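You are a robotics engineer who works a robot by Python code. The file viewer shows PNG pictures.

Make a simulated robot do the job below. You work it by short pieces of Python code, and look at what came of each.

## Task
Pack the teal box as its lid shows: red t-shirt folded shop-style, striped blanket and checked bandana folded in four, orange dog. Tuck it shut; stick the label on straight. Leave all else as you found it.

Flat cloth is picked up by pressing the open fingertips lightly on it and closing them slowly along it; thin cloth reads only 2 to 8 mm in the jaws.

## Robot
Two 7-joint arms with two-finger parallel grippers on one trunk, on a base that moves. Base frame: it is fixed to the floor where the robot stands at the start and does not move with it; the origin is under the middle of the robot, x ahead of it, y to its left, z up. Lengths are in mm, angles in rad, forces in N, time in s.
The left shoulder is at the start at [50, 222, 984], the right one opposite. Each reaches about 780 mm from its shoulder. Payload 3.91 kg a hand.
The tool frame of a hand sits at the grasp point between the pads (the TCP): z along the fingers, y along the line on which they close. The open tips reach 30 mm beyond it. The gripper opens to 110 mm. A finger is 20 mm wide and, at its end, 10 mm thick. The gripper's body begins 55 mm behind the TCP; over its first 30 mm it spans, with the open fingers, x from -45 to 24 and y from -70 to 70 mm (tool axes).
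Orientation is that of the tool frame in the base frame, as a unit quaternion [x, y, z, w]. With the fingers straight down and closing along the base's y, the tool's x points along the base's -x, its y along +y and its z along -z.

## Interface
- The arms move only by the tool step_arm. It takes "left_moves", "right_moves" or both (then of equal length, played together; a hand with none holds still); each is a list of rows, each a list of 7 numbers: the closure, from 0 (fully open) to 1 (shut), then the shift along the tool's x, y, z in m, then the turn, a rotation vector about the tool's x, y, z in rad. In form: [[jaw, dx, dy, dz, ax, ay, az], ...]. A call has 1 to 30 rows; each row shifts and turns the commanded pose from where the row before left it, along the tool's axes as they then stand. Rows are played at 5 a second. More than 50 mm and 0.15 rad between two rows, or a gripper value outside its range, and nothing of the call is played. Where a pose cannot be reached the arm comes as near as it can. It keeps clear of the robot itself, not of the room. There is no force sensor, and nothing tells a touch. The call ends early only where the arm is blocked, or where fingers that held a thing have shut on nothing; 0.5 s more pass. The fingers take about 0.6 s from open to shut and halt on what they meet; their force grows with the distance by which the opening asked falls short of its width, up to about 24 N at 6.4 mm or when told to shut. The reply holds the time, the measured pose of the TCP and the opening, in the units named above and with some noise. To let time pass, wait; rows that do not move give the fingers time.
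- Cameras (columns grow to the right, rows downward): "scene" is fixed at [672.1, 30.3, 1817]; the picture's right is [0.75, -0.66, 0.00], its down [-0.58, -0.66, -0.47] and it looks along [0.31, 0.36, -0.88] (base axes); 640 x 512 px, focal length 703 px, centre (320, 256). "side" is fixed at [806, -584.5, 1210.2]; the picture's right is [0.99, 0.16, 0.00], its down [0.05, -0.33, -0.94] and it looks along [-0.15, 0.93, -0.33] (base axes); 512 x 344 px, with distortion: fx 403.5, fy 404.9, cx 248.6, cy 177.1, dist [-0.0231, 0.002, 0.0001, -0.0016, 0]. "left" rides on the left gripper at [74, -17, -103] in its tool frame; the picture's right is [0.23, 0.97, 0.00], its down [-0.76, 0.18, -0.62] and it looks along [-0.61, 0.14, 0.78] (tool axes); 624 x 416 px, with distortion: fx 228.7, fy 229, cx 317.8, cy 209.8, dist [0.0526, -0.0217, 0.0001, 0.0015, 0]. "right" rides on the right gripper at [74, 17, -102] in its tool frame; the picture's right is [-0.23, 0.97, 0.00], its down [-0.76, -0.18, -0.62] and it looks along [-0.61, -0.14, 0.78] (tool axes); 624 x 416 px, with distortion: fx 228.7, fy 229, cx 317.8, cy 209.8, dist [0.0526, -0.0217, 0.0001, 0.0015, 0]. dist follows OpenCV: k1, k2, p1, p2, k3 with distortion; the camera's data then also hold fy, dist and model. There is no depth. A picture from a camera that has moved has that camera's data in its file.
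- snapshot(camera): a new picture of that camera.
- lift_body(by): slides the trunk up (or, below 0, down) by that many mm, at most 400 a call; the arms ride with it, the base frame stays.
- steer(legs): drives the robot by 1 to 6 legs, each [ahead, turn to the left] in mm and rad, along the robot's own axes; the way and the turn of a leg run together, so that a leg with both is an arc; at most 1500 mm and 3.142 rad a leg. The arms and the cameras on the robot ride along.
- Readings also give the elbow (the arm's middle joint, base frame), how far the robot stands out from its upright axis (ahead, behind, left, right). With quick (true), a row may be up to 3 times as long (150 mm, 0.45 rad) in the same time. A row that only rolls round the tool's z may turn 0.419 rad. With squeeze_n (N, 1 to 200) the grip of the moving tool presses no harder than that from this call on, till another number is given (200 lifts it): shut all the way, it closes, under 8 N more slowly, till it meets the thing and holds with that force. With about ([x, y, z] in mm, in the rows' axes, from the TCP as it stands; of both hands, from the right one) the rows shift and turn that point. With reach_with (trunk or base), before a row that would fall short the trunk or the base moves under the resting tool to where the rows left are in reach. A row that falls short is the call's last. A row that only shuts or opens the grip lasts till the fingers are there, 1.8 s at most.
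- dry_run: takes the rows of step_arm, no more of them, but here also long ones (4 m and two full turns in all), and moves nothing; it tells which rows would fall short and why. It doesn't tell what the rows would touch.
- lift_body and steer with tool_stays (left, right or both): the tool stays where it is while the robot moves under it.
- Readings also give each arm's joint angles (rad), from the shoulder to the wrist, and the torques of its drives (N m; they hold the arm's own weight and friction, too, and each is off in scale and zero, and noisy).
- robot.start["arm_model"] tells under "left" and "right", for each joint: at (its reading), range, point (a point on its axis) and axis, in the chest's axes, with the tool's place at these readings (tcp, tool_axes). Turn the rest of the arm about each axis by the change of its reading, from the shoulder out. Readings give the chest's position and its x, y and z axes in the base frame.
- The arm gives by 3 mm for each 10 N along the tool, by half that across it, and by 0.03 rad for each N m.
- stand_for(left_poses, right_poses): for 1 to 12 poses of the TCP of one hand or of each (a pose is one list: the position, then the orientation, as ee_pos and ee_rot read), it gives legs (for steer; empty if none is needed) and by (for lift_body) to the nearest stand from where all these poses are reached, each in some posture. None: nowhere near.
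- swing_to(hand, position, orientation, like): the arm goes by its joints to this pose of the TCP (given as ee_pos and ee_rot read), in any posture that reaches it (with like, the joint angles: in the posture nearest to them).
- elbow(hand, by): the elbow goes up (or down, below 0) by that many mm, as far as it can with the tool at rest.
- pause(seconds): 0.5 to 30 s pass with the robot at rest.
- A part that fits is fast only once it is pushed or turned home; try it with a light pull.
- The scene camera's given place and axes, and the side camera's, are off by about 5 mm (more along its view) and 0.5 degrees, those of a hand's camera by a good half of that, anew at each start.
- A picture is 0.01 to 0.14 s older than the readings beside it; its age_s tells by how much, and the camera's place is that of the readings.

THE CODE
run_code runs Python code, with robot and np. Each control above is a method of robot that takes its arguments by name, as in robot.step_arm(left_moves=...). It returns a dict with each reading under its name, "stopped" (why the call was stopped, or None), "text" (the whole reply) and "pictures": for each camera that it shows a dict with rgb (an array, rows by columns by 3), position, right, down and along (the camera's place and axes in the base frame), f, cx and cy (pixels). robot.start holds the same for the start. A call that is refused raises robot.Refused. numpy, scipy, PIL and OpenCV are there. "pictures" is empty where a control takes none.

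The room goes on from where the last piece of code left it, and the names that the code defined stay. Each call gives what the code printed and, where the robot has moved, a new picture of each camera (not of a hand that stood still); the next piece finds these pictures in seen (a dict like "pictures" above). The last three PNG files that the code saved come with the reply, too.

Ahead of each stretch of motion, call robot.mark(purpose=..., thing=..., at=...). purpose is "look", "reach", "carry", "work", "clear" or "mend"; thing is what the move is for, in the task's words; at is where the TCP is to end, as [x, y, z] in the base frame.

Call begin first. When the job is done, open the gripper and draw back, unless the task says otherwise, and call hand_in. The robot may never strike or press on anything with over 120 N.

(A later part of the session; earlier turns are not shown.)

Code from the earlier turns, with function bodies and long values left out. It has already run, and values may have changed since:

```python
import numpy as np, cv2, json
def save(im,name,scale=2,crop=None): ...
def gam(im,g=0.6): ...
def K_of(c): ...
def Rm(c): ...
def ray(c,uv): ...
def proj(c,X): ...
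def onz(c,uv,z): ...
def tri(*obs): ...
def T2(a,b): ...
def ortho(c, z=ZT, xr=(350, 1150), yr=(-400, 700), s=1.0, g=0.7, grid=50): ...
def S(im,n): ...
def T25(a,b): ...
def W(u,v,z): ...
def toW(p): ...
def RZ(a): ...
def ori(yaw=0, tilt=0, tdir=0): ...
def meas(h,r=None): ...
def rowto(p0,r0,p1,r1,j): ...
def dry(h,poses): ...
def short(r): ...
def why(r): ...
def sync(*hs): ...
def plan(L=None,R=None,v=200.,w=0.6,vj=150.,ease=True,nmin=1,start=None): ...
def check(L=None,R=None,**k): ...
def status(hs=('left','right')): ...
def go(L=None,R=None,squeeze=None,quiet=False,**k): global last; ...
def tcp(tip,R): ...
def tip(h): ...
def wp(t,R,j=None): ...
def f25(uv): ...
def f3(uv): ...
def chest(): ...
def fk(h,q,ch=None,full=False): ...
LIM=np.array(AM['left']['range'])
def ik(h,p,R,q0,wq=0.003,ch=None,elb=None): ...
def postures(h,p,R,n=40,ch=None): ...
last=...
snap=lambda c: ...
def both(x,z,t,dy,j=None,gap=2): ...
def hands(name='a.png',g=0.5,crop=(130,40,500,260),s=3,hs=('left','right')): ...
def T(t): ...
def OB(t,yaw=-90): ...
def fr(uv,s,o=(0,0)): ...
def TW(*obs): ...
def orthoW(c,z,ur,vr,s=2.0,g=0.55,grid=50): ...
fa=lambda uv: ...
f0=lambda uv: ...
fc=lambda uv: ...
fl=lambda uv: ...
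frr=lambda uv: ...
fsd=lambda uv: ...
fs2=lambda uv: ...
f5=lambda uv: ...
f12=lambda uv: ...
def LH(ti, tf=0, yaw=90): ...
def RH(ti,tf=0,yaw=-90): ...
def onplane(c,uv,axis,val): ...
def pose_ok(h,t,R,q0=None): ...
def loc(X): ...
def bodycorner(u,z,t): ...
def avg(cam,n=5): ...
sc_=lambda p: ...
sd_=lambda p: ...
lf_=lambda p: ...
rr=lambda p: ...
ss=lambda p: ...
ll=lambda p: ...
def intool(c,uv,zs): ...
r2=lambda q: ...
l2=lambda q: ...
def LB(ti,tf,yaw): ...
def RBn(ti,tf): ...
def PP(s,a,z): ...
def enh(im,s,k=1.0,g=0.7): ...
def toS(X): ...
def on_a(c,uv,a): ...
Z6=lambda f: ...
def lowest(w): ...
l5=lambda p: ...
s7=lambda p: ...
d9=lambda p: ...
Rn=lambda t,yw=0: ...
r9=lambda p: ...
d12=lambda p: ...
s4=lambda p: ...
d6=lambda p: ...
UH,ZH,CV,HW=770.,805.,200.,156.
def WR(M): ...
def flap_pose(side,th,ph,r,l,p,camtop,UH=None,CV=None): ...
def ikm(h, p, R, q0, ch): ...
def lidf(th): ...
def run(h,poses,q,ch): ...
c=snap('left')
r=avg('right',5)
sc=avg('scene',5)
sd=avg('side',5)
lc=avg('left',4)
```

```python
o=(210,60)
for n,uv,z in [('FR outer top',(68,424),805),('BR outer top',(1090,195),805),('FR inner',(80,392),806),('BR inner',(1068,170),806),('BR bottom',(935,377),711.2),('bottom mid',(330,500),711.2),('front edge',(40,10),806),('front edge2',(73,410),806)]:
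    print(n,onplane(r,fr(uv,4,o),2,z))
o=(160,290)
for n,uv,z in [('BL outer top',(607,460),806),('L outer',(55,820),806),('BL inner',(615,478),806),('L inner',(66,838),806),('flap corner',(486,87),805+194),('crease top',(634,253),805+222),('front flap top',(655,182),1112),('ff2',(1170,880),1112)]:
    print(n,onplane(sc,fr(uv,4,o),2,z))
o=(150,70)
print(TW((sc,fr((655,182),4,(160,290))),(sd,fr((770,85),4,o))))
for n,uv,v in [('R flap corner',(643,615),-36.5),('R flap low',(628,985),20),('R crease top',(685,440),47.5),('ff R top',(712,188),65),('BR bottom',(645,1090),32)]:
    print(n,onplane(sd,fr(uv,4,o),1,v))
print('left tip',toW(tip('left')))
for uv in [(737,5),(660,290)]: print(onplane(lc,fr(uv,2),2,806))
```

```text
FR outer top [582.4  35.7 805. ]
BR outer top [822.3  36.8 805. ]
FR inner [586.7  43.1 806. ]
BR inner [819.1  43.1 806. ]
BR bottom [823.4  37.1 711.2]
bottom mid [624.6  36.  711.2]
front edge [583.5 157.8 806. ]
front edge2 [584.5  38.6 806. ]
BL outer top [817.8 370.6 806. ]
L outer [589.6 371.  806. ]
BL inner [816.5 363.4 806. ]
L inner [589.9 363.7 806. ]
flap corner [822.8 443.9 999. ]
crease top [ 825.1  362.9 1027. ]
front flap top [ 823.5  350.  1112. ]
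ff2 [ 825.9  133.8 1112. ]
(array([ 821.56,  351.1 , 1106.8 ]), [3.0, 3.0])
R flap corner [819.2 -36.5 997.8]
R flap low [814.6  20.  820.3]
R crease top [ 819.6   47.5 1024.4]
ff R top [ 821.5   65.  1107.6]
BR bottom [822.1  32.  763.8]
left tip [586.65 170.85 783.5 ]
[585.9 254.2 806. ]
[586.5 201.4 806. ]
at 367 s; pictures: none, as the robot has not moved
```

```python
UH=820.; CV=203.4; ZH=805.
print(np.round(LIM,2))
cp,cR=chest()
qL=np.array(last['left_joint angles']); qR=np.array(last['right_joint angles'])
def seqflap(side,p,camtop,r=58,l=150):
    return [flap_pose(side,90,ph,r,l,p,camtop) for ph in (0,25,50,75,94)]+[flap_pose(side,th,94,r,l,p,camtop) for th in (75,60,50,40)]
for dz in (120,200):
    ch=(cp+[0,0,dz],cR)
    for p in (25,38,55):
        ms,e,qs=run('left',seqflap(1,p,False),qL,ch); print('L',dz,p,e,ms)
        for ct in (True,False):
            sq=seqflap(-1,p,ct)
            if not ct:
                pre=[(W(720,-30,1050),RH(p,0,yw)) for yw in (-60,-30,0,30,60,90)]
            else: pre=[]
            ms,e,qs=run('right',pre+sq,qR,ch); print('R',dz,p,ct,e,ms[len(pre):],qs[len(pre)],qs[-1])
```

```text
[[-1.15  2.97]
 [-0.4   2.57]
 [-2.57  2.57]
 [ 0.03  2.51]
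 [-2.86  2.86]
 [-2.01  2.01]
 [-3.    3.  ]]
L 120 25 0.0 [(0.45, 6), (0.75, 6), (0.78, 3), (0.64, 3), (0.64, 3), (0.45, 4), (0.22, 4), (0.18, 4), (0.25, 4)]
R 120 25 True 0.31 [(0.59, 3), (0.56, 3), (0.46, 3), (0.5, 3), (0.53, 3), (0.35, 4), (0.14, 4), (0.0, 3), (0.0, 3)] [ 1.84  0.62 -1.97  0.91 -0.83  1.4  -1.33] [ 1.75  0.25 -2.57  2.31 -2.86  1.86  2.67]
R 120 25 False 1.752 [(0.0, 7), (0.0, 7), (0.0, 7), (0.64, 7), (0.58, 6), (0.35, 4), (0.14, 4), (0.0, 3), (0.0, 3)] [ 2.27  0.76 -2.57  1.78 -1.9   0.39 -3.  ] [ 1.75  0.25 -2.57  2.31 -2.86  1.86 -0.47]
L 120 38 0.0 [(0.41, 6), (0.78, 5), (0.83, 4), (0.63, 4), (0.64, 4), (0.33, 4), (0.2, 4), (0.24, 4), (0.37, 4)]
R 120 38 True 0.525 [(0.61, 6), (0.62, 3), (0.51, 3), (0.49, 3), (0.53, 4), (0.24, 4), (0.0, 5), (0.0, 3), (0.0, 3)] [ 1.76  0.68 -1.93  0.85 -0.64  1.39 -1.46] [ 1.66  0.18 -2.57  2.22 -2.86  2.01  2.73]
R 120 38 False 1.808 [(0.0, 3), (0.0, 7), (0.0, 7), (0.52, 4), (0.53, 4), (0.24, 4), (0.0, 5), (0.0, 3), (0.0, 3)] [ 2.22  0.88 -2.57  1.77 -1.98  0.14 -3.  ] [ 1.66  0.18 -2.57  2.22 -2.86  2.01 -0.41]
L 120 55 0.043 [(0.11, 4), (0.73, 5), (0.7, 4), (0.45, 4), (0.45, 4), (0.26, 4), (0.28, 4), (0.41, 4), (0.48, 6)]
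R 120 55 True 1.002 [(0.55, 6), (0.76, 3), (0.57, 4), (0.34, 4), (0.34, 5), (0.0, 5), (0.0, 3), (0.0, 3), (0.0, 6)] [ 1.61  0.71 -1.79  0.73 -0.44  1.46 -1.62] [ 1.63  0.17 -2.57  2.15 -2.86  2.01  2.76]
R 120 55 False 1.88 [(0.0, 3), (0.0, 3), (0.05, 7), (0.34, 4), (0.36, 4), (0.0, 5), (0.0, 3), (0.0, 3), (0.0, 6)] [ 1.8   0.56 -2.57  0.65 -2.86 -1.49 -1.88] [ 1.63  0.17 -2.57  2.15 -2.86  2.01 -0.38]
L 200 25 0.0 [(0.52, 6), (0.76, 6), (0.9, 6), (0.83, 4), (0.68, 6), (0.49, 4), (0.34, 4), (0.36, 4), (0.48, 4)]
R 200 25 True 0.499 [(0.54, 3), (0.51, 3), (0.5, 3), (0.45, 3), (0.53, 3), (0.4, 4), (0.0, 5), (0.0, 3), (0.0, 3)] [ 1.71  0.62 -2.02  0.92 -0.81  1.25 -1.39] [ 1.51  0.19 -2.57  2.06 -2.86  1.85  2.69]
R 200 25 False 1.537 [(0.0, 3), (0.0, 7), (0.0, 7), (0.67, 3), (0.71, 3), (0.4, 4), (0.0, 5), (0.0, 3), (0.0, 3)] [ 2.07  0.75 -2.57  1.7  -2.03  0.27 -3.  ] [ 1.51  0.19 -2.57  2.06 -2.86  1.85 -0.45]
L 200 38 0.0 [(0.37, 4), (0.94, 6), (0.85, 4), (0.65, 4), (0.65, 4), (0.41, 4), (0.36, 4), (0.46, 4), (0.51, 6)]
R 200 38 True 0.69 [(0.62, 3), (0.6, 3), (0.55, 3), (0.53, 4), (0.54, 5), (0.08, 5), (0.0, 3), (0.0, 3), (0.0, 3)] [ 1.62  0.67 -1.95  0.83 -0.62  1.28 -1.57] [ 1.41  0.12 -2.57  1.94 -2.86  2.01  2.76]
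R 200 38 False 3.494 [(0.0, 3), (0.0, 5), (0.0, 3), (0.0, 4), (0.0, 4), (0.0, 4), (0.0, 4), (0.0, 7), (0.0, 7)] [ 1.43  0.33 -2.57  0.03 -2.86 -1.74 -1.85] [ 0.45 -0.14 -0.2   0.03 -2.86 -1.98 -3.  ]
L 200 55 0.122 [(0.1, 4), (0.71, 5), (0.76, 4), (0.51, 4), (0.51, 4), (0.4, 4), (0.5, 4), (0.63, 6), (0.56, 6)]
R 200 55 True 1.085 [(0.58, 4), (0.78, 3), (0.63, 4), (0.11, 5), (0.07, 5), (0.0, 3), (0.0, 3), (0.0, 6), (0.0, 3)] [ 1.44  0.65 -1.77  0.61 -0.43  1.42 -1.77] [ 1.37  0.1  -2.57  1.84 -2.86  2.01  2.81]
R 200 55 False 1.681 [(0.0, 5), (0.0, 3), (0.32, 3), (0.09, 5), (0.13, 5), (0.0, 3), (0.0, 3), (0.0, 3), (0.0, 6)] [ 1.64  0.54 -2.56  0.61 -2.86 -1.41 -1.98] [ 1.37  0.1  -2.57  1.84 -2.86  2.01 -0.33]
at 367 s; pictures: none, as the robot has not moved
```

```python
robot.mark(purpose='clear',thing='teal box',at=list(map(float,tcp(W(586,170,983),OB(0)))))
go(L=[(None,None,24)],quiet=True)
last=robot.lift_body(by=200); print(last['stopped'],last['text'][:200]); sync(); status()
print(toW(tip('left')),toW(tip('right')))
c=snap('left'); save(gam(c['rgb']),'c.png',2)
r=snap('right'); save(gam(r['rgb']),'r.png',2)
```

```text
None t: 370.9
left_ee_pos: [603.5, 93.6, 1013.1]
left_ee_rot: [0.75, 0.661, -0.001, -0.001]
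left_grip_width: 23.8
left_joint angles: [1.744, 0.129, -1.684, 1.716, 1.731, -1.457, -0.063]
left_joint torques:
left tcp [ 603.5   93.6 1013.1] err [0. 0. 0.] rot err mrad [0. 0. 0.] grip 23.8 | q [1.744, 0.129, -1.684, 1.716, 1.731, -1.457, -0.063] | tq [14.68, 0.81, 8.01, -0.73, 0.07, -0.26, -0.12] elbow [602.0, 381.0, 1233.0]
right tcp [ 670.7 -125.1 1084.8] err [0. 0. 0.] rot err mrad [0. 0. 0.] grip 36.7 | q [1.92, 1.227, -1.936, 1.642, -0.625, 1.199, -1.309] | tq [15.17, -2.5, 7.2, -0.74, 0.81, -0.15, -0.03] elbow [373.0, -342.0, 1217.0]
t 370.9 chest [243.3, 163.6, 1183.3]
[586.36 170.45 983.1 ] [ 681.25  -14.78 1065.54]
at 371 s; pictures: scene, right, left, side, c.png, r.png
```

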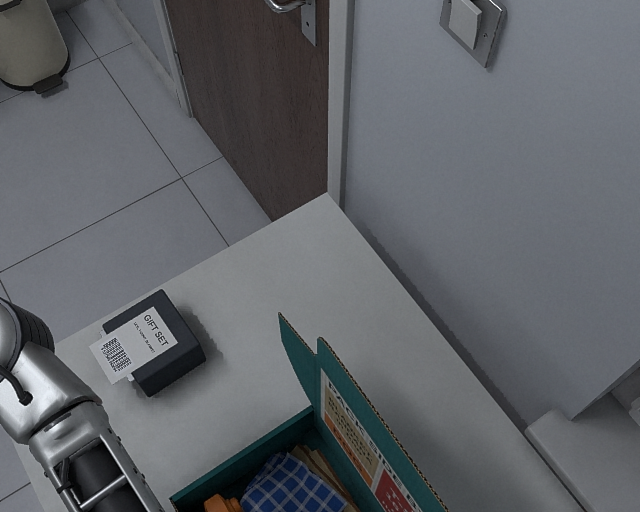

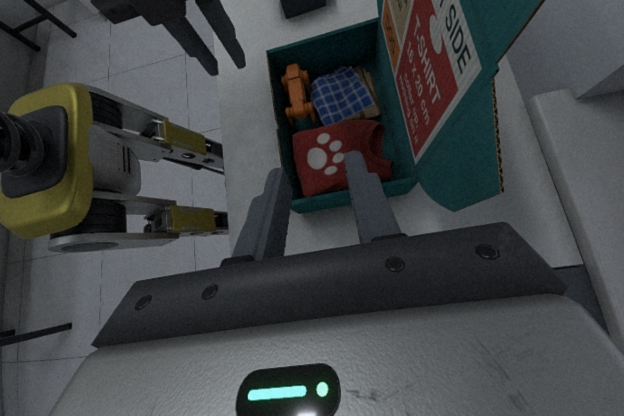

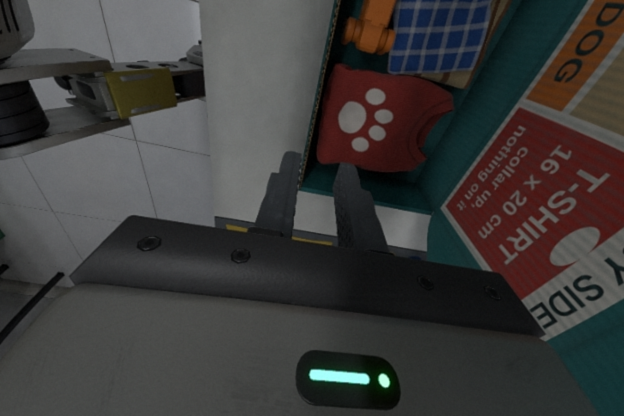

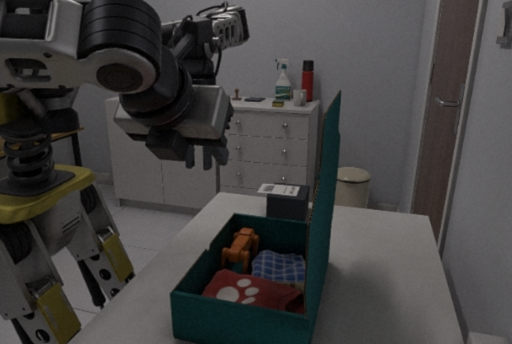

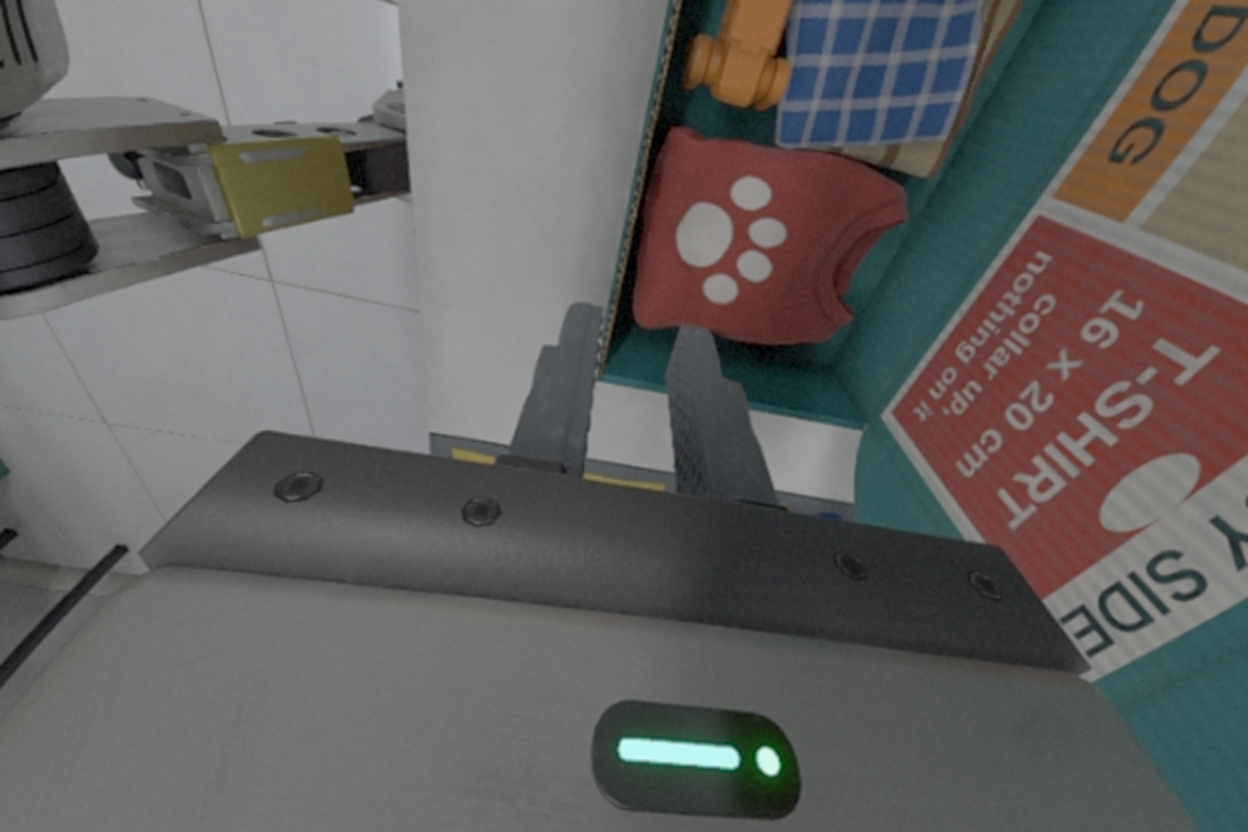

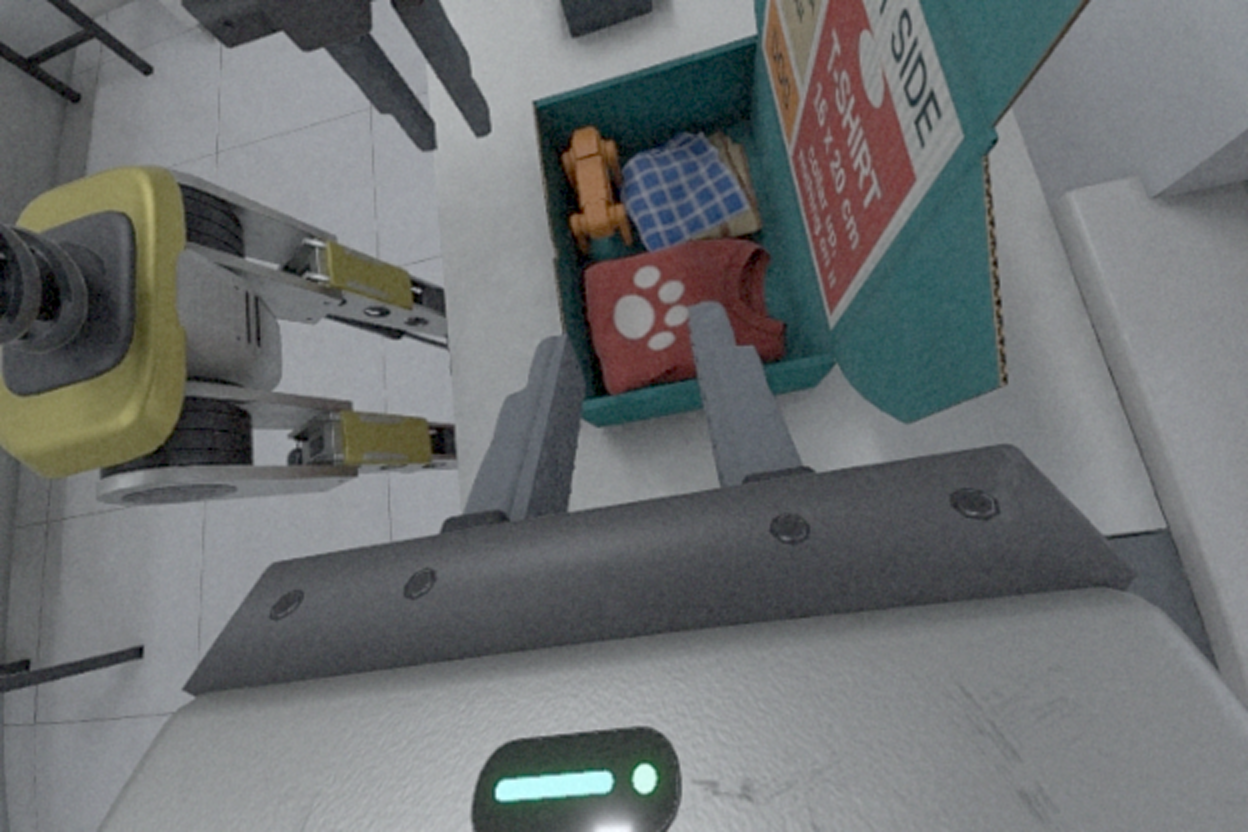

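```python
r1=avg('right',5); sc=avg('scene',5); sd=avg('side',5); lc1=avg('left',4)
save(enh(r1['rgb'][0:230,250:560],4),'r.png',1)
save(enh(sc['rgb'][290:512,160:470],4),'a.png',1)
save(enh(sd['rgb'][70:344,150:400],4),'b.png',1)
```

```text
at 371 s; pictures: r.png, a.png, b.png
```

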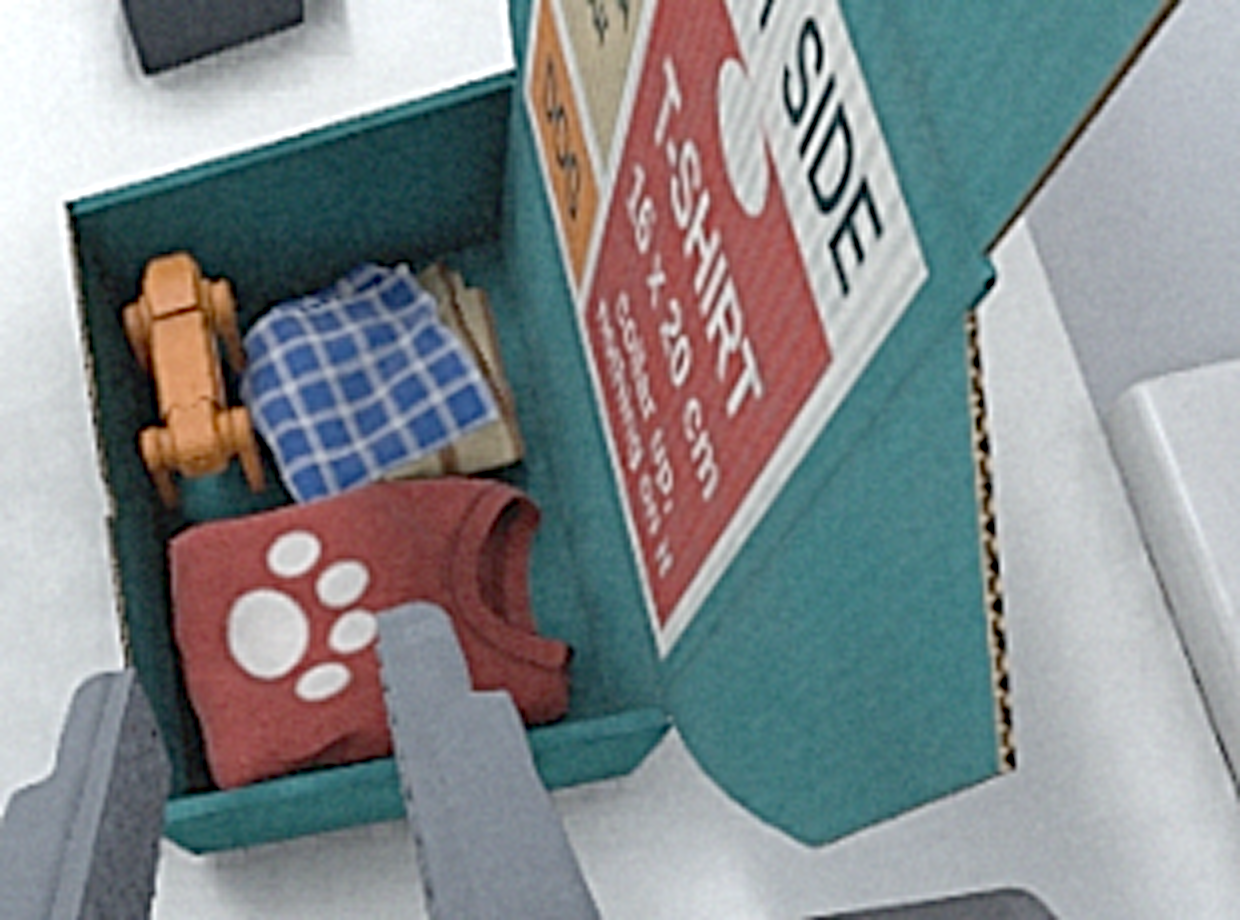

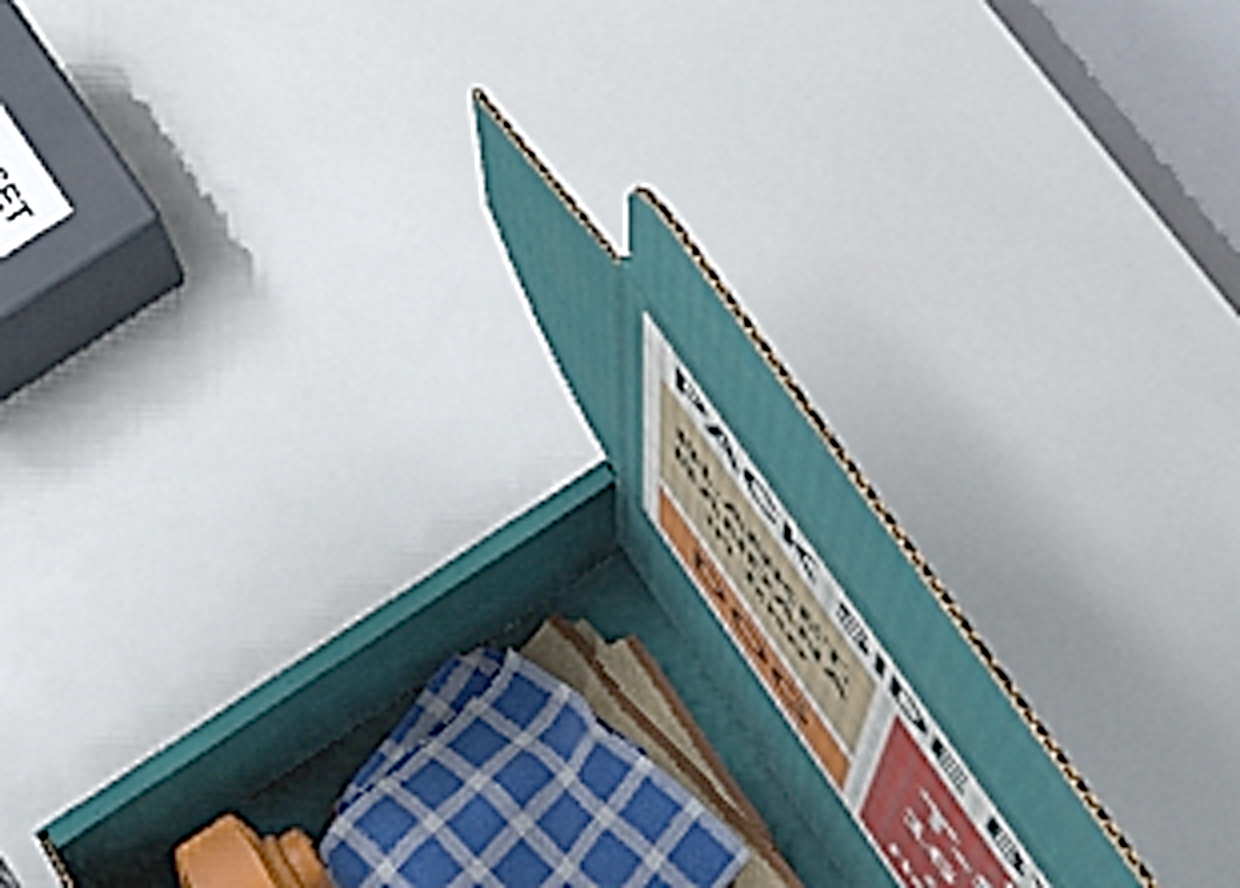

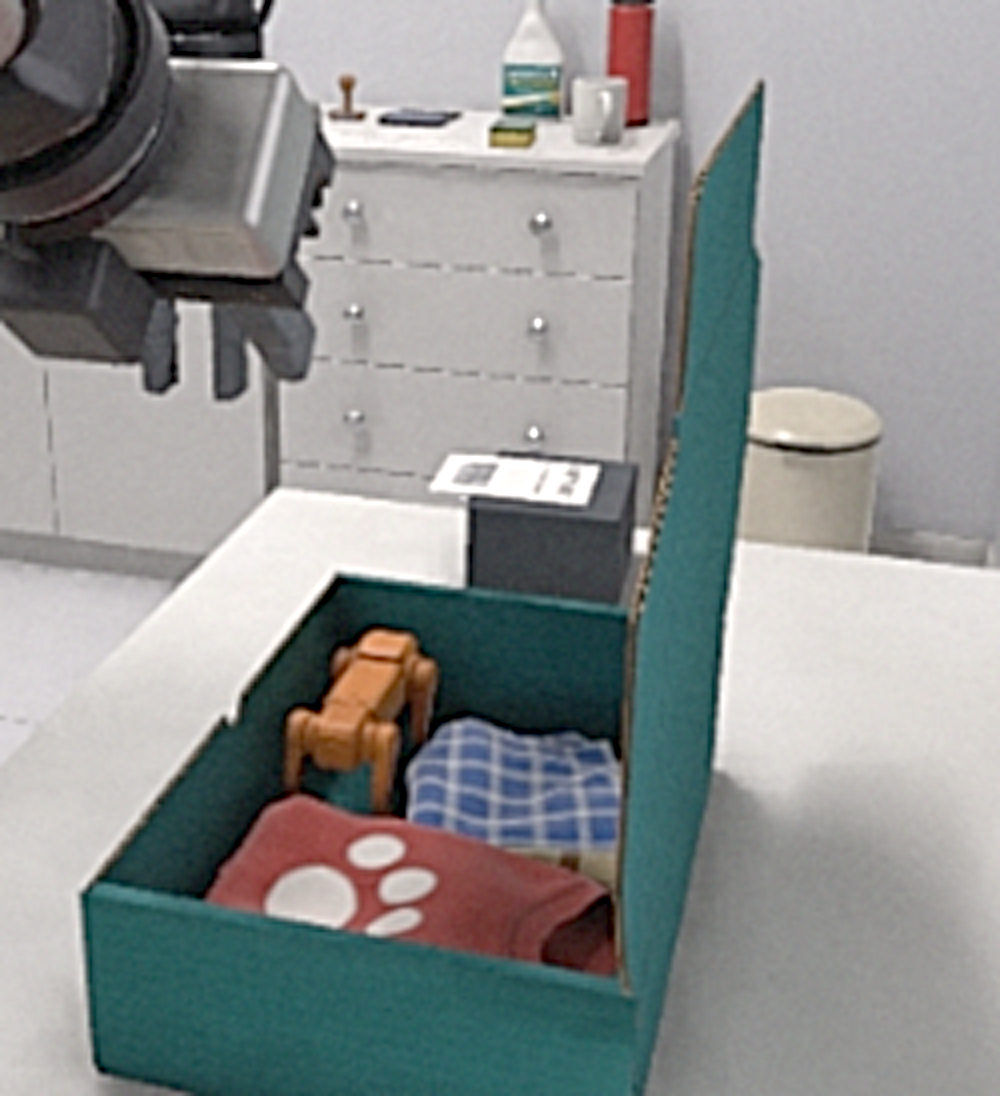

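```python
oR=(250,0); oS=(160,290); oD=(150,70)
R_=lambda uv:(r1,fr(uv,4,oR)); S_=lambda uv:(sc,fr(uv,4,oS)); D_=lambda uv:(sd,fr(uv,4,oD))
print('R flap corner',TW(R_((1008,770)),D_((636,614))))
print('R crease top',TW(R_((972,312)),D_((675,440))))
print('FL top',TW(R_((68,203)),S_((38,832)),D_((338,575))))
print('BL top',TW(R_((513,70)),S_((607,460))))
print('FR top',TW(R_((160,828)),D_((83,893))))
print('BR top',TW(R_((672,724)),D_((634,995))))
print('L flap corner',TW(S_((477,90)),D_((760,262))))
for n,uv in [('flap corner',(1000,772)),('flap low corner',(815,848)),('curve',(740,800)),('curve',(700,760)),('curve',(680,732)),('crease top',(968,313)),('crease',(820,470)),('crease low',(670,690)),('front crease',(985,255)),('front crease2',(895,100)),('sheet corner',(928,272)),('sheet low',(663,658))]:
    print(n,onplane(r1,fr(uv,4,oR),0,817.))
```

```text
R flap corner (array([818.64, -37.6 , 999.5 ]), [1.6, 1.6])
R crease top (array([ 818.6 ,   45.89, 1027.1 ]), [3.1, 3.1])
FL top (array([582.18, 372.79, 804.9 ]), [5.0, 1.8, 3.7])
BL top (array([813.94, 367.86, 817.8 ]), [2.0, 2.0])
FR top (array([587.77,  31.17, 806.3 ]), [2.0, 2.0])
BR top (array([816.93,  36.19, 804.9 ]), [2.0, 2.0])
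L flap corner (array([817.2 , 445.33, 995.5 ]), [3.3, 3.3])
flap corner [ 817.   -37.5 1002.8]
flap low corner [817.  -36.7 911.9]
curve [817.  -10.4 863.8]
curve [817.   13.1 833.7]
curve [817.   29.6 818.5]
crease top [ 817.    44.  1033.6]
crease [817.   51.4 971.5]
crease low [817.   47.9 818.8]
front crease [ 817.    49.2 1041.7]
front crease2 [ 817.    93.4 1033.3]
sheet corner [ 817.    58.9 1027.3]
sheet low [817.   61.9 819.8]
at 371 s; pictures: none, as the robot has not moved
```

```python
UH=818.5; CV=203.6; ZH=805.5
PL=dict(r=60,l=140,p=42,camtop=False)
def rpush(th,ph,r=68,l=150,extra=0):
    el,nin=lidf(th); f=np.radians(ph)
    er=np.cos(f)*np.array([0,-1,0])+np.sin(f)*nin; nout=-np.cos(f)*nin+np.sin(f)*np.array([0,-1,0])
    d=1.5+10*abs(np.cos(f))+6.4*np.sin(f)-1.5*abs(np.sin(2*f))+extra
    return W(*(np.array([UH,CV-HW,ZH])+l*el+r*er+d*nout))
P0,R0L=flap_pose(1,90,0,**PL); zb=-R0L.apply([0,0,1.])
print(toW(P0),(R0L*LH(42,0,-90).inv()).magnitude())
RR=RH(50,0)
L=[wp(W(690,385,1005),LH(22,0,-90),34),wp(W(785,478,1015),LH(38,0,-90),38),wp(P0+72*zb,R0L,38),wp(P0+40*zb,R0L,38),wp(P0,R0L,30)]
R=[wp(W(770,-32,1058),RR,10),wp(W(838,-36,1040),RR,0),wp(W(850,-32,1005),RR,0),wp(W(848,-26,975),RR,0),wp(rpush(90,0,extra=12),RR,0)]
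check(L=L,R=R,v=[280,240,130,110,90])
cp,cR=chest(); ch=(cp,cR); qL=np.array(last['left_joint angles']); qR=np.array(last['right_joint angles'])
sq=[(90,0),(90,25),(90,50),(90,75),(90,94),(75,94),(60,94),(48,94)]
print(run('left',[flap_pose(1,a,b,**PL) for a,b in sq],qL,ch)[:2])
print(run('right',[(rpush(a,b),RR) for a,b in sq],qR,ch)[:2])
```

```text
[818.5 419.6 945.5] 2.844100168142182e-16
dry 17 rows: left hand would fall short: row 12 (row 12: the arm is stretched; short by 16.0 mm and 0.017 rad; another posture of the arm reaches the last pose; with reach_with the robot looks for a place from which the rows are in reach) | right hand would fall short: row 11 (row 11: the arm is stretched; short by 7.0 mm and 0.0 rad; another posture of the arm reaches the last pose; with reach_with the robot looks for a place from which the rows are in reach)
([(0.23, 4), (0.81, 5), (0.81, 4), (0.6, 4), (0.6, 4), (0.4, 4), (0.41, 4), (0.57, 4)], 0.002)
([(0.48, 4), (0.7, 6), (0.7, 3), (0.61, 3), (0.63, 3), (0.6, 3), (0.59, 3), (0.63, 3)], 0.0)
at 371 s; pictures: scene, side
```

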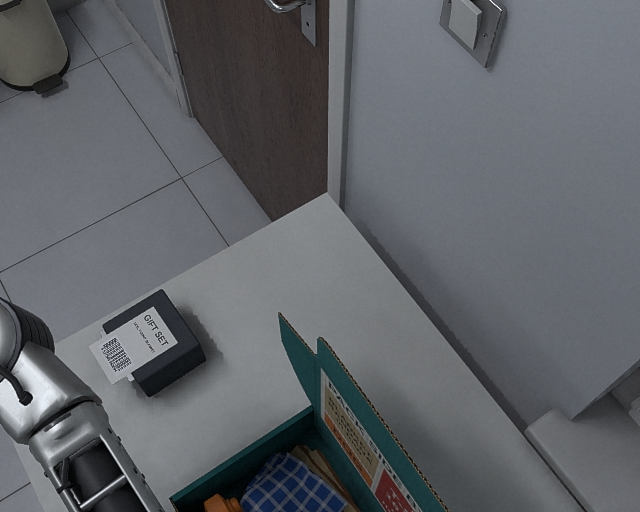

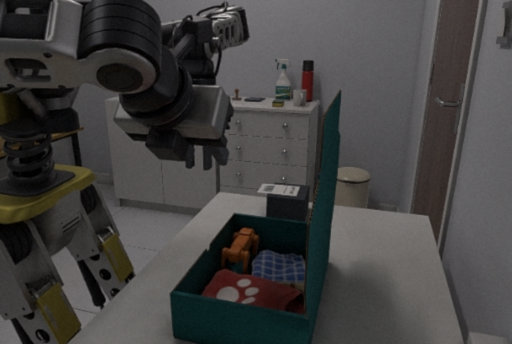

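```python
P0,R0L=flap_pose(1,90,9,**PL); zb=-R0L.apply([0,0,1.]); print(toW(P0),toW(P0+70*zb))
RR=RH(50,0); RRa=RH(50,12)
L=[wp(W(690,385,1005),LH(22,0,-87),40),wp(W(772,468,1018),LH(36,0,-82),48),wp(P0+66*zb+W(0,0,8),R0L,50),wp(P0+36*zb,R0L,50),wp(P0,R0L,44)]
R=[wp(W(770,-32,1058),RH(50,7),10),wp(W(840,-36,1040),RRa,0),wp(W(853,-32,1005),RRa,0),wp(W(852,-26,975),RRa,0),wp(rpush(90,0,extra=16),RRa,0)]
check(L=L,R=R,v=[280,240,130,110,90])
rows,poses=plan(L,R,v=[280,240,130,110,90])
for (p,r_,j),(p2,r2,j2) in zip(poses['left'],poses['right']):
    far=[toW(p+r_.apply([x,s*j/2,z])) for s in (1,-1) for x,z in((-10,30),(10,0))]
    print(np.round(far).tolist(),np.round(toW(p2+r2.apply([0,0,30]))))
```

```text
[809.11 418.86 945.5 ] [801.79 465.12 997.52]
dry 16 rows: every row is in reach
[[606.0, 181.0, 985.0], [606.0, 202.0, 1015.0], [580.0, 181.0, 985.0], [580.0, 202.0, 1015.0]] [ 687.  -17. 1065.]
[[623.0, 226.0, 990.0], [623.0, 249.0, 1018.0], [595.0, 226.0, 990.0], [595.0, 248.0, 1018.0]] [ 701.  -21. 1065.]
[[642.0, 268.0, 994.0], [642.0, 292.0, 1021.0], [611.0, 267.0, 995.0], [611.0, 292.0, 1021.0]] [ 716.  -24. 1064.]
[[663.0, 307.0, 999.0], [663.0, 333.0, 1023.0], [629.0, 305.0, 999.0], [629.0, 332.0, 1024.0]] [ 733.  -27. 1062.]
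[[686.0, 342.0, 1004.0], [685.0, 371.0, 1026.0], [649.0, 341.0, 1004.0], [648.0, 369.0, 1027.0]] [ 751.  -30. 1060.]
[[710.0, 376.0, 1008.0], [709.0, 405.0, 1029.0], [670.0, 374.0, 1009.0], [669.0, 403.0, 1029.0]] [ 769.  -32. 1058.]
[[737.0, 410.0, 1013.0], [735.0, 441.0, 1031.0], [695.0, 407.0, 1015.0], [693.0, 439.0, 1033.0]] [ 792.  -34. 1055.]
[[767.0, 444.0, 1018.0], [765.0, 476.0, 1034.0], [722.0, 440.0, 1021.0], [720.0, 472.0, 1036.0]] [ 818.  -36. 1049.]
[[794.0, 462.0, 1022.0], [791.0, 496.0, 1035.0], [746.0, 457.0, 1025.0], [744.0, 490.0, 1038.0]] [ 838.  -36. 1042.]
[[816.0, 463.0, 1019.0], [811.0, 497.0, 1030.0], [767.0, 456.0, 1021.0], [763.0, 490.0, 1032.0]] [ 848.  -34. 1025.]
[[828.0, 459.0, 1009.0], [823.0, 493.0, 1018.0], [779.0, 451.0, 1009.0], [773.0, 485.0, 1018.0]] [ 853.  -32. 1004.]
[[830.0, 450.0, 994.0], [824.0, 484.0, 1003.0], [780.0, 442.0, 994.0], [775.0, 477.0, 1003.0]] [853. -29. 988.]
[[831.0, 439.0, 979.0], [826.0, 474.0, 988.0], [782.0, 431.0, 979.0], [776.0, 466.0, 988.0]] [852. -26. 975.]
[[832.0, 429.0, 967.0], [826.0, 464.0, 976.0], [785.0, 422.0, 967.0], [779.0, 456.0, 976.0]] [850. -23. 965.]
[[832.0, 419.0, 956.0], [826.0, 454.0, 965.0], [787.0, 412.0, 956.0], [782.0, 447.0, 965.0]] [848. -21. 958.]
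[[832.0, 415.0, 952.0], [827.0, 449.0, 961.0], [789.0, 408.0, 952.0], [783.0, 443.0, 961.0]] [846. -20. 956.]
at 371 s; pictures: scene, side
```

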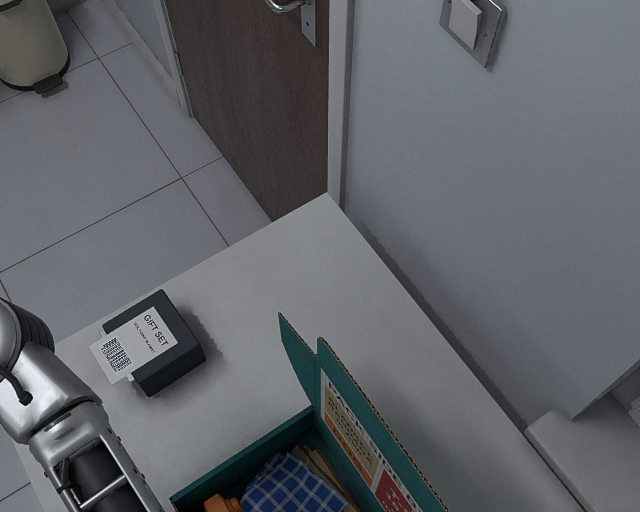

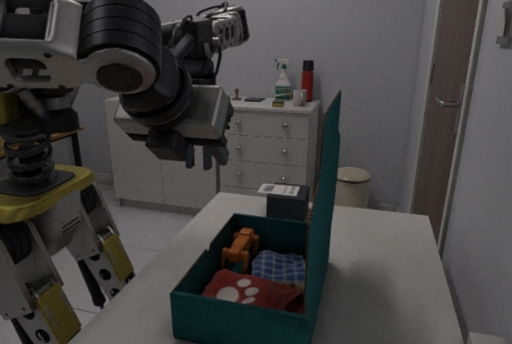

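```python
L[-1]=wp(P0,R0L,48)
robot.mark(purpose='reach',thing="teal box: the lid's side flaps",at=list(map(float,L[-1][0])))
go(L=L,R=R,v=[280,240,130,110,90])
c=snap('left'); save(gam(c['rgb']),'c.png',2)
r=snap('right'); save(gam(r['rgb']),'r.png',2)
```

```text
left tcp [855.8 331.1 968.7] err [ 0.09 -0.26  0.91] rot err mrad [-4.8  -4.65 -0.57] grip 47.8 | q [1.36, 0.597, -1.386, 0.808, 2.126, -1.318, -1.401] | tq [17.76, 0.47, 6.39, 0.91, 0.41, -0.01, -0.05] elbow [570.0, 516.0, 1134.0]
right tcp [ 828.1 -151.5  973.5] err [-1.31 -0.16 -0.86] rot err mrad [ 2.33  3.8  -1.36] grip 0.0 | q [1.47, 0.695, -1.77, 0.698, -0.49, 1.253, -1.88] | tq [22.37, 0.56, 4.6, -0.73, 0.85, 0.0, -0.09] elbow [505.0, -252.0, 1155.0]
t 374.5 chest [243.2, 163.7, 1183.9]
at 374 s; pictures: scene, right, left, side, c.png, r.png
```

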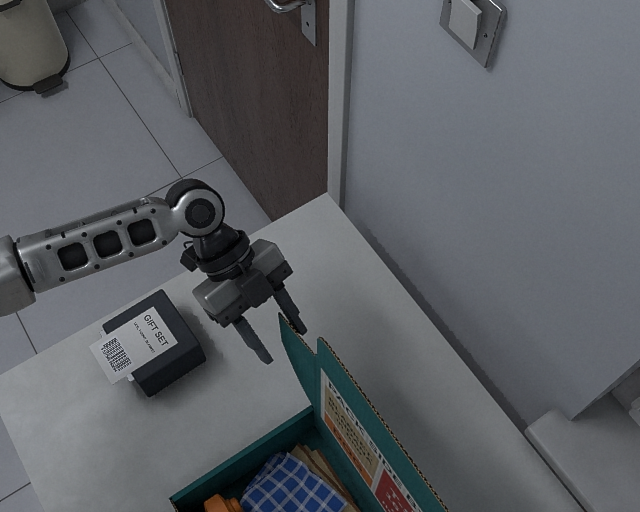

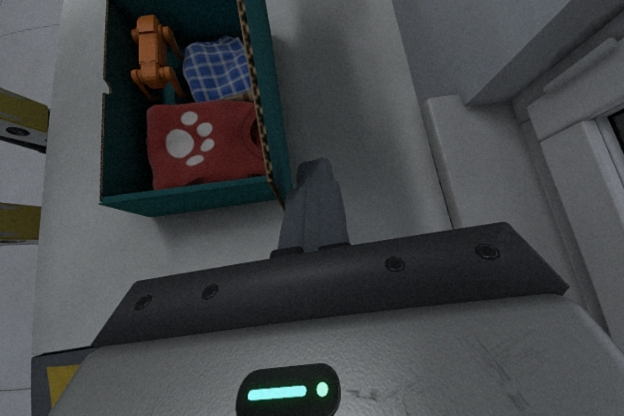

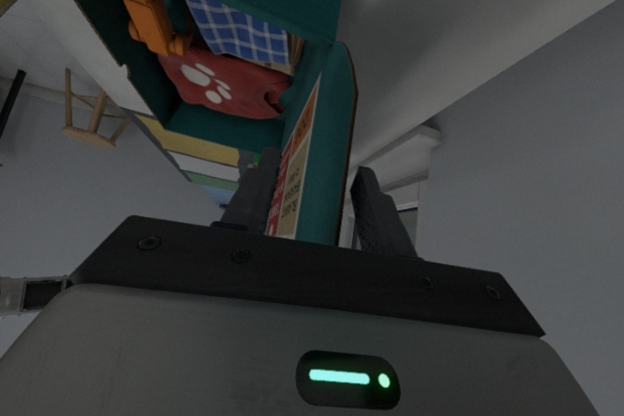

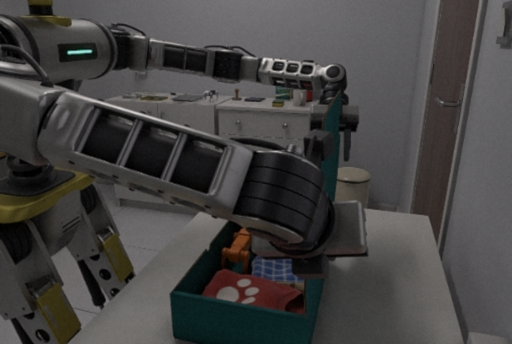

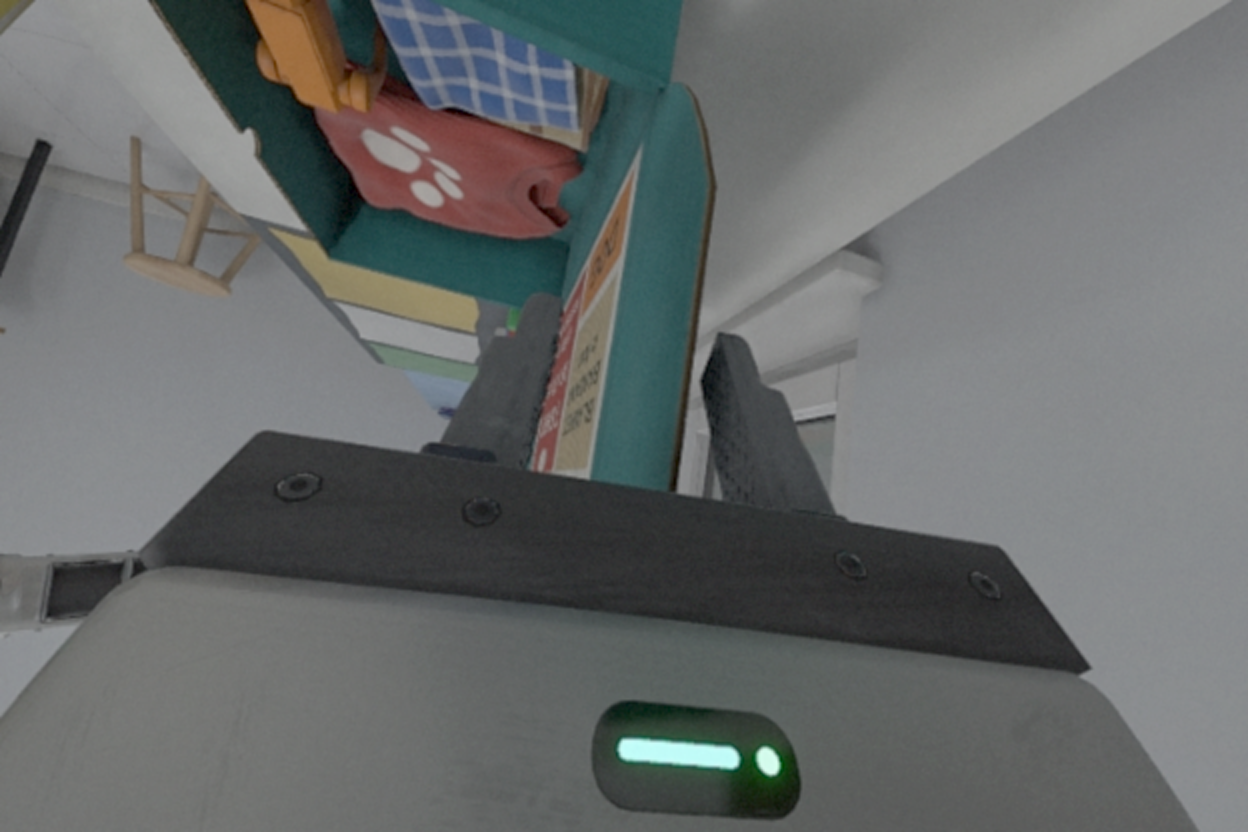

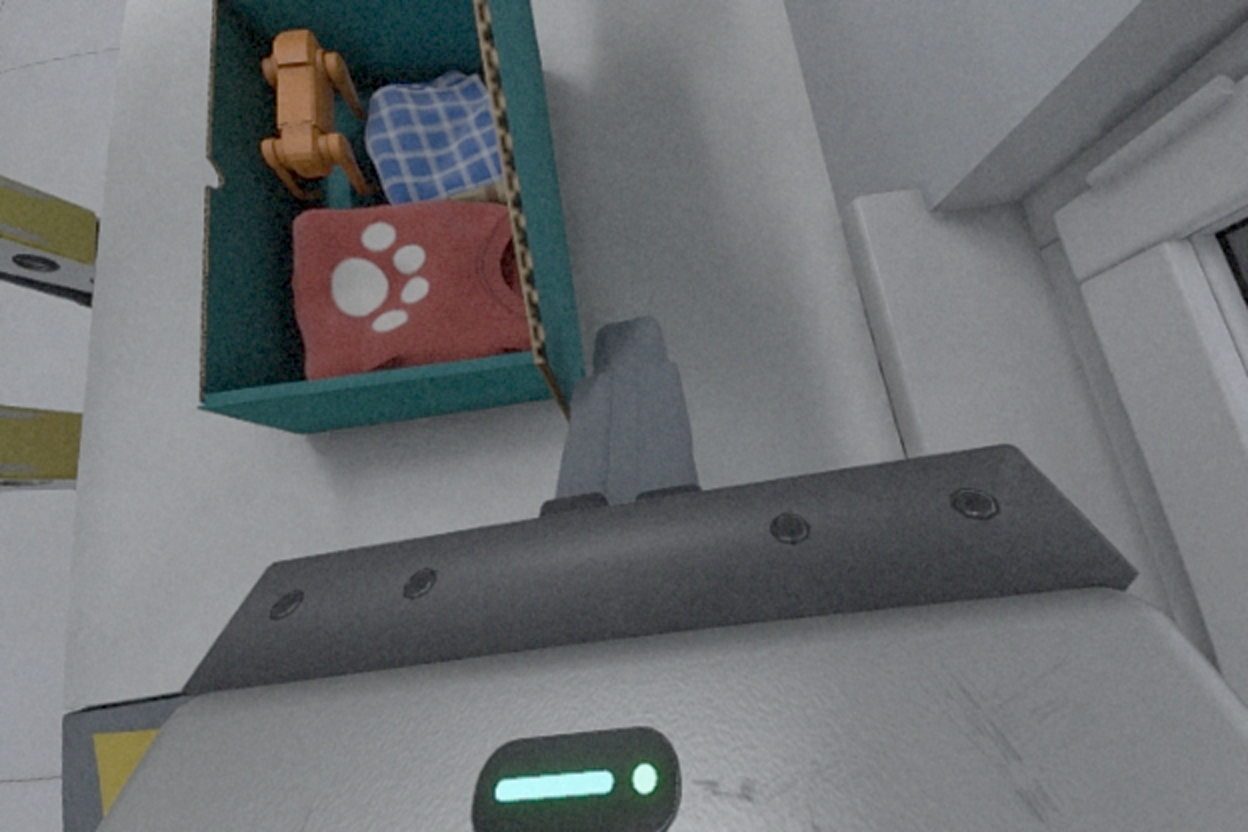

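```python
lc=avg('left',3)
for uv in [(714,186),(676,488)]: print('flap edge',onplane(lc,fr(uv,2),1,445))
print('BL',onplane(lc,fr((668,88),2),2,806))
sc_a=avg('scene',3)
robot.mark(purpose='work',thing="teal box: fold the lid's side flaps in",at=list(map(float,tcp(*flap_pose(1,90,94,**PL)))))
go(L=[(None,None,0)],R=[wp(rpush(90,0,extra=5),RRa,0)],quiet=True); print(last['left_grip_width'],last['left_joint torques'])
phs=[16,24,32,40]
go(L=[wp(*flap_pose(1,90,p,**PL),0) for p in phs],R=[wp(rpush(90,p-d),RH(50,12*(1-p/94)),0) for p,d in zip(phs,[7,4,2,0])],w=0.55,v=70)
c=snap('left'); save(gam(c['rgb']),'c.png',2)
r=snap('right'); save(gam(r['rgb']),'r.png',2)
```

```text
flap edge [818.8 445.  901.3]
flap edge [819.8 445.  990.3]
BL [818.1 376.6 806. ]
2.4 [18.22, 0.63, 6.34, 1.14, 0.52, -0.06, -0.01]
left tcp [815.  321.  968.7] err [0.19 2.23 0.91] rot err mrad [-3.8  -7.74  6.05] grip 2.4 | q [1.405, 0.932, -1.581, 1.552, 1.775, -0.73, -0.456] | tq [14.49, -1.76, 9.4, 2.23, 0.63, 0.28, -0.16] elbow [514.0, 596.0, 1153.0]
right tcp [ 768.6 -138.4  974. ] err [-1.91 -3.1  -0.64] rot err mrad [-6.65  2.39 -0.12] grip 0.0 | q [1.557, 0.916, -1.876, 1.14, -0.515, 1.105, -1.723] | tq [18.99, -2.51, 7.63, 0.96, 1.54, 0.06, -0.09] elbow [459.0, -299.0, 1176.0]
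t 377.1 chest [243.3, 163.6, 1185.1]
at 377 s; pictures: scene, right, left, side, c.png, r.png
```

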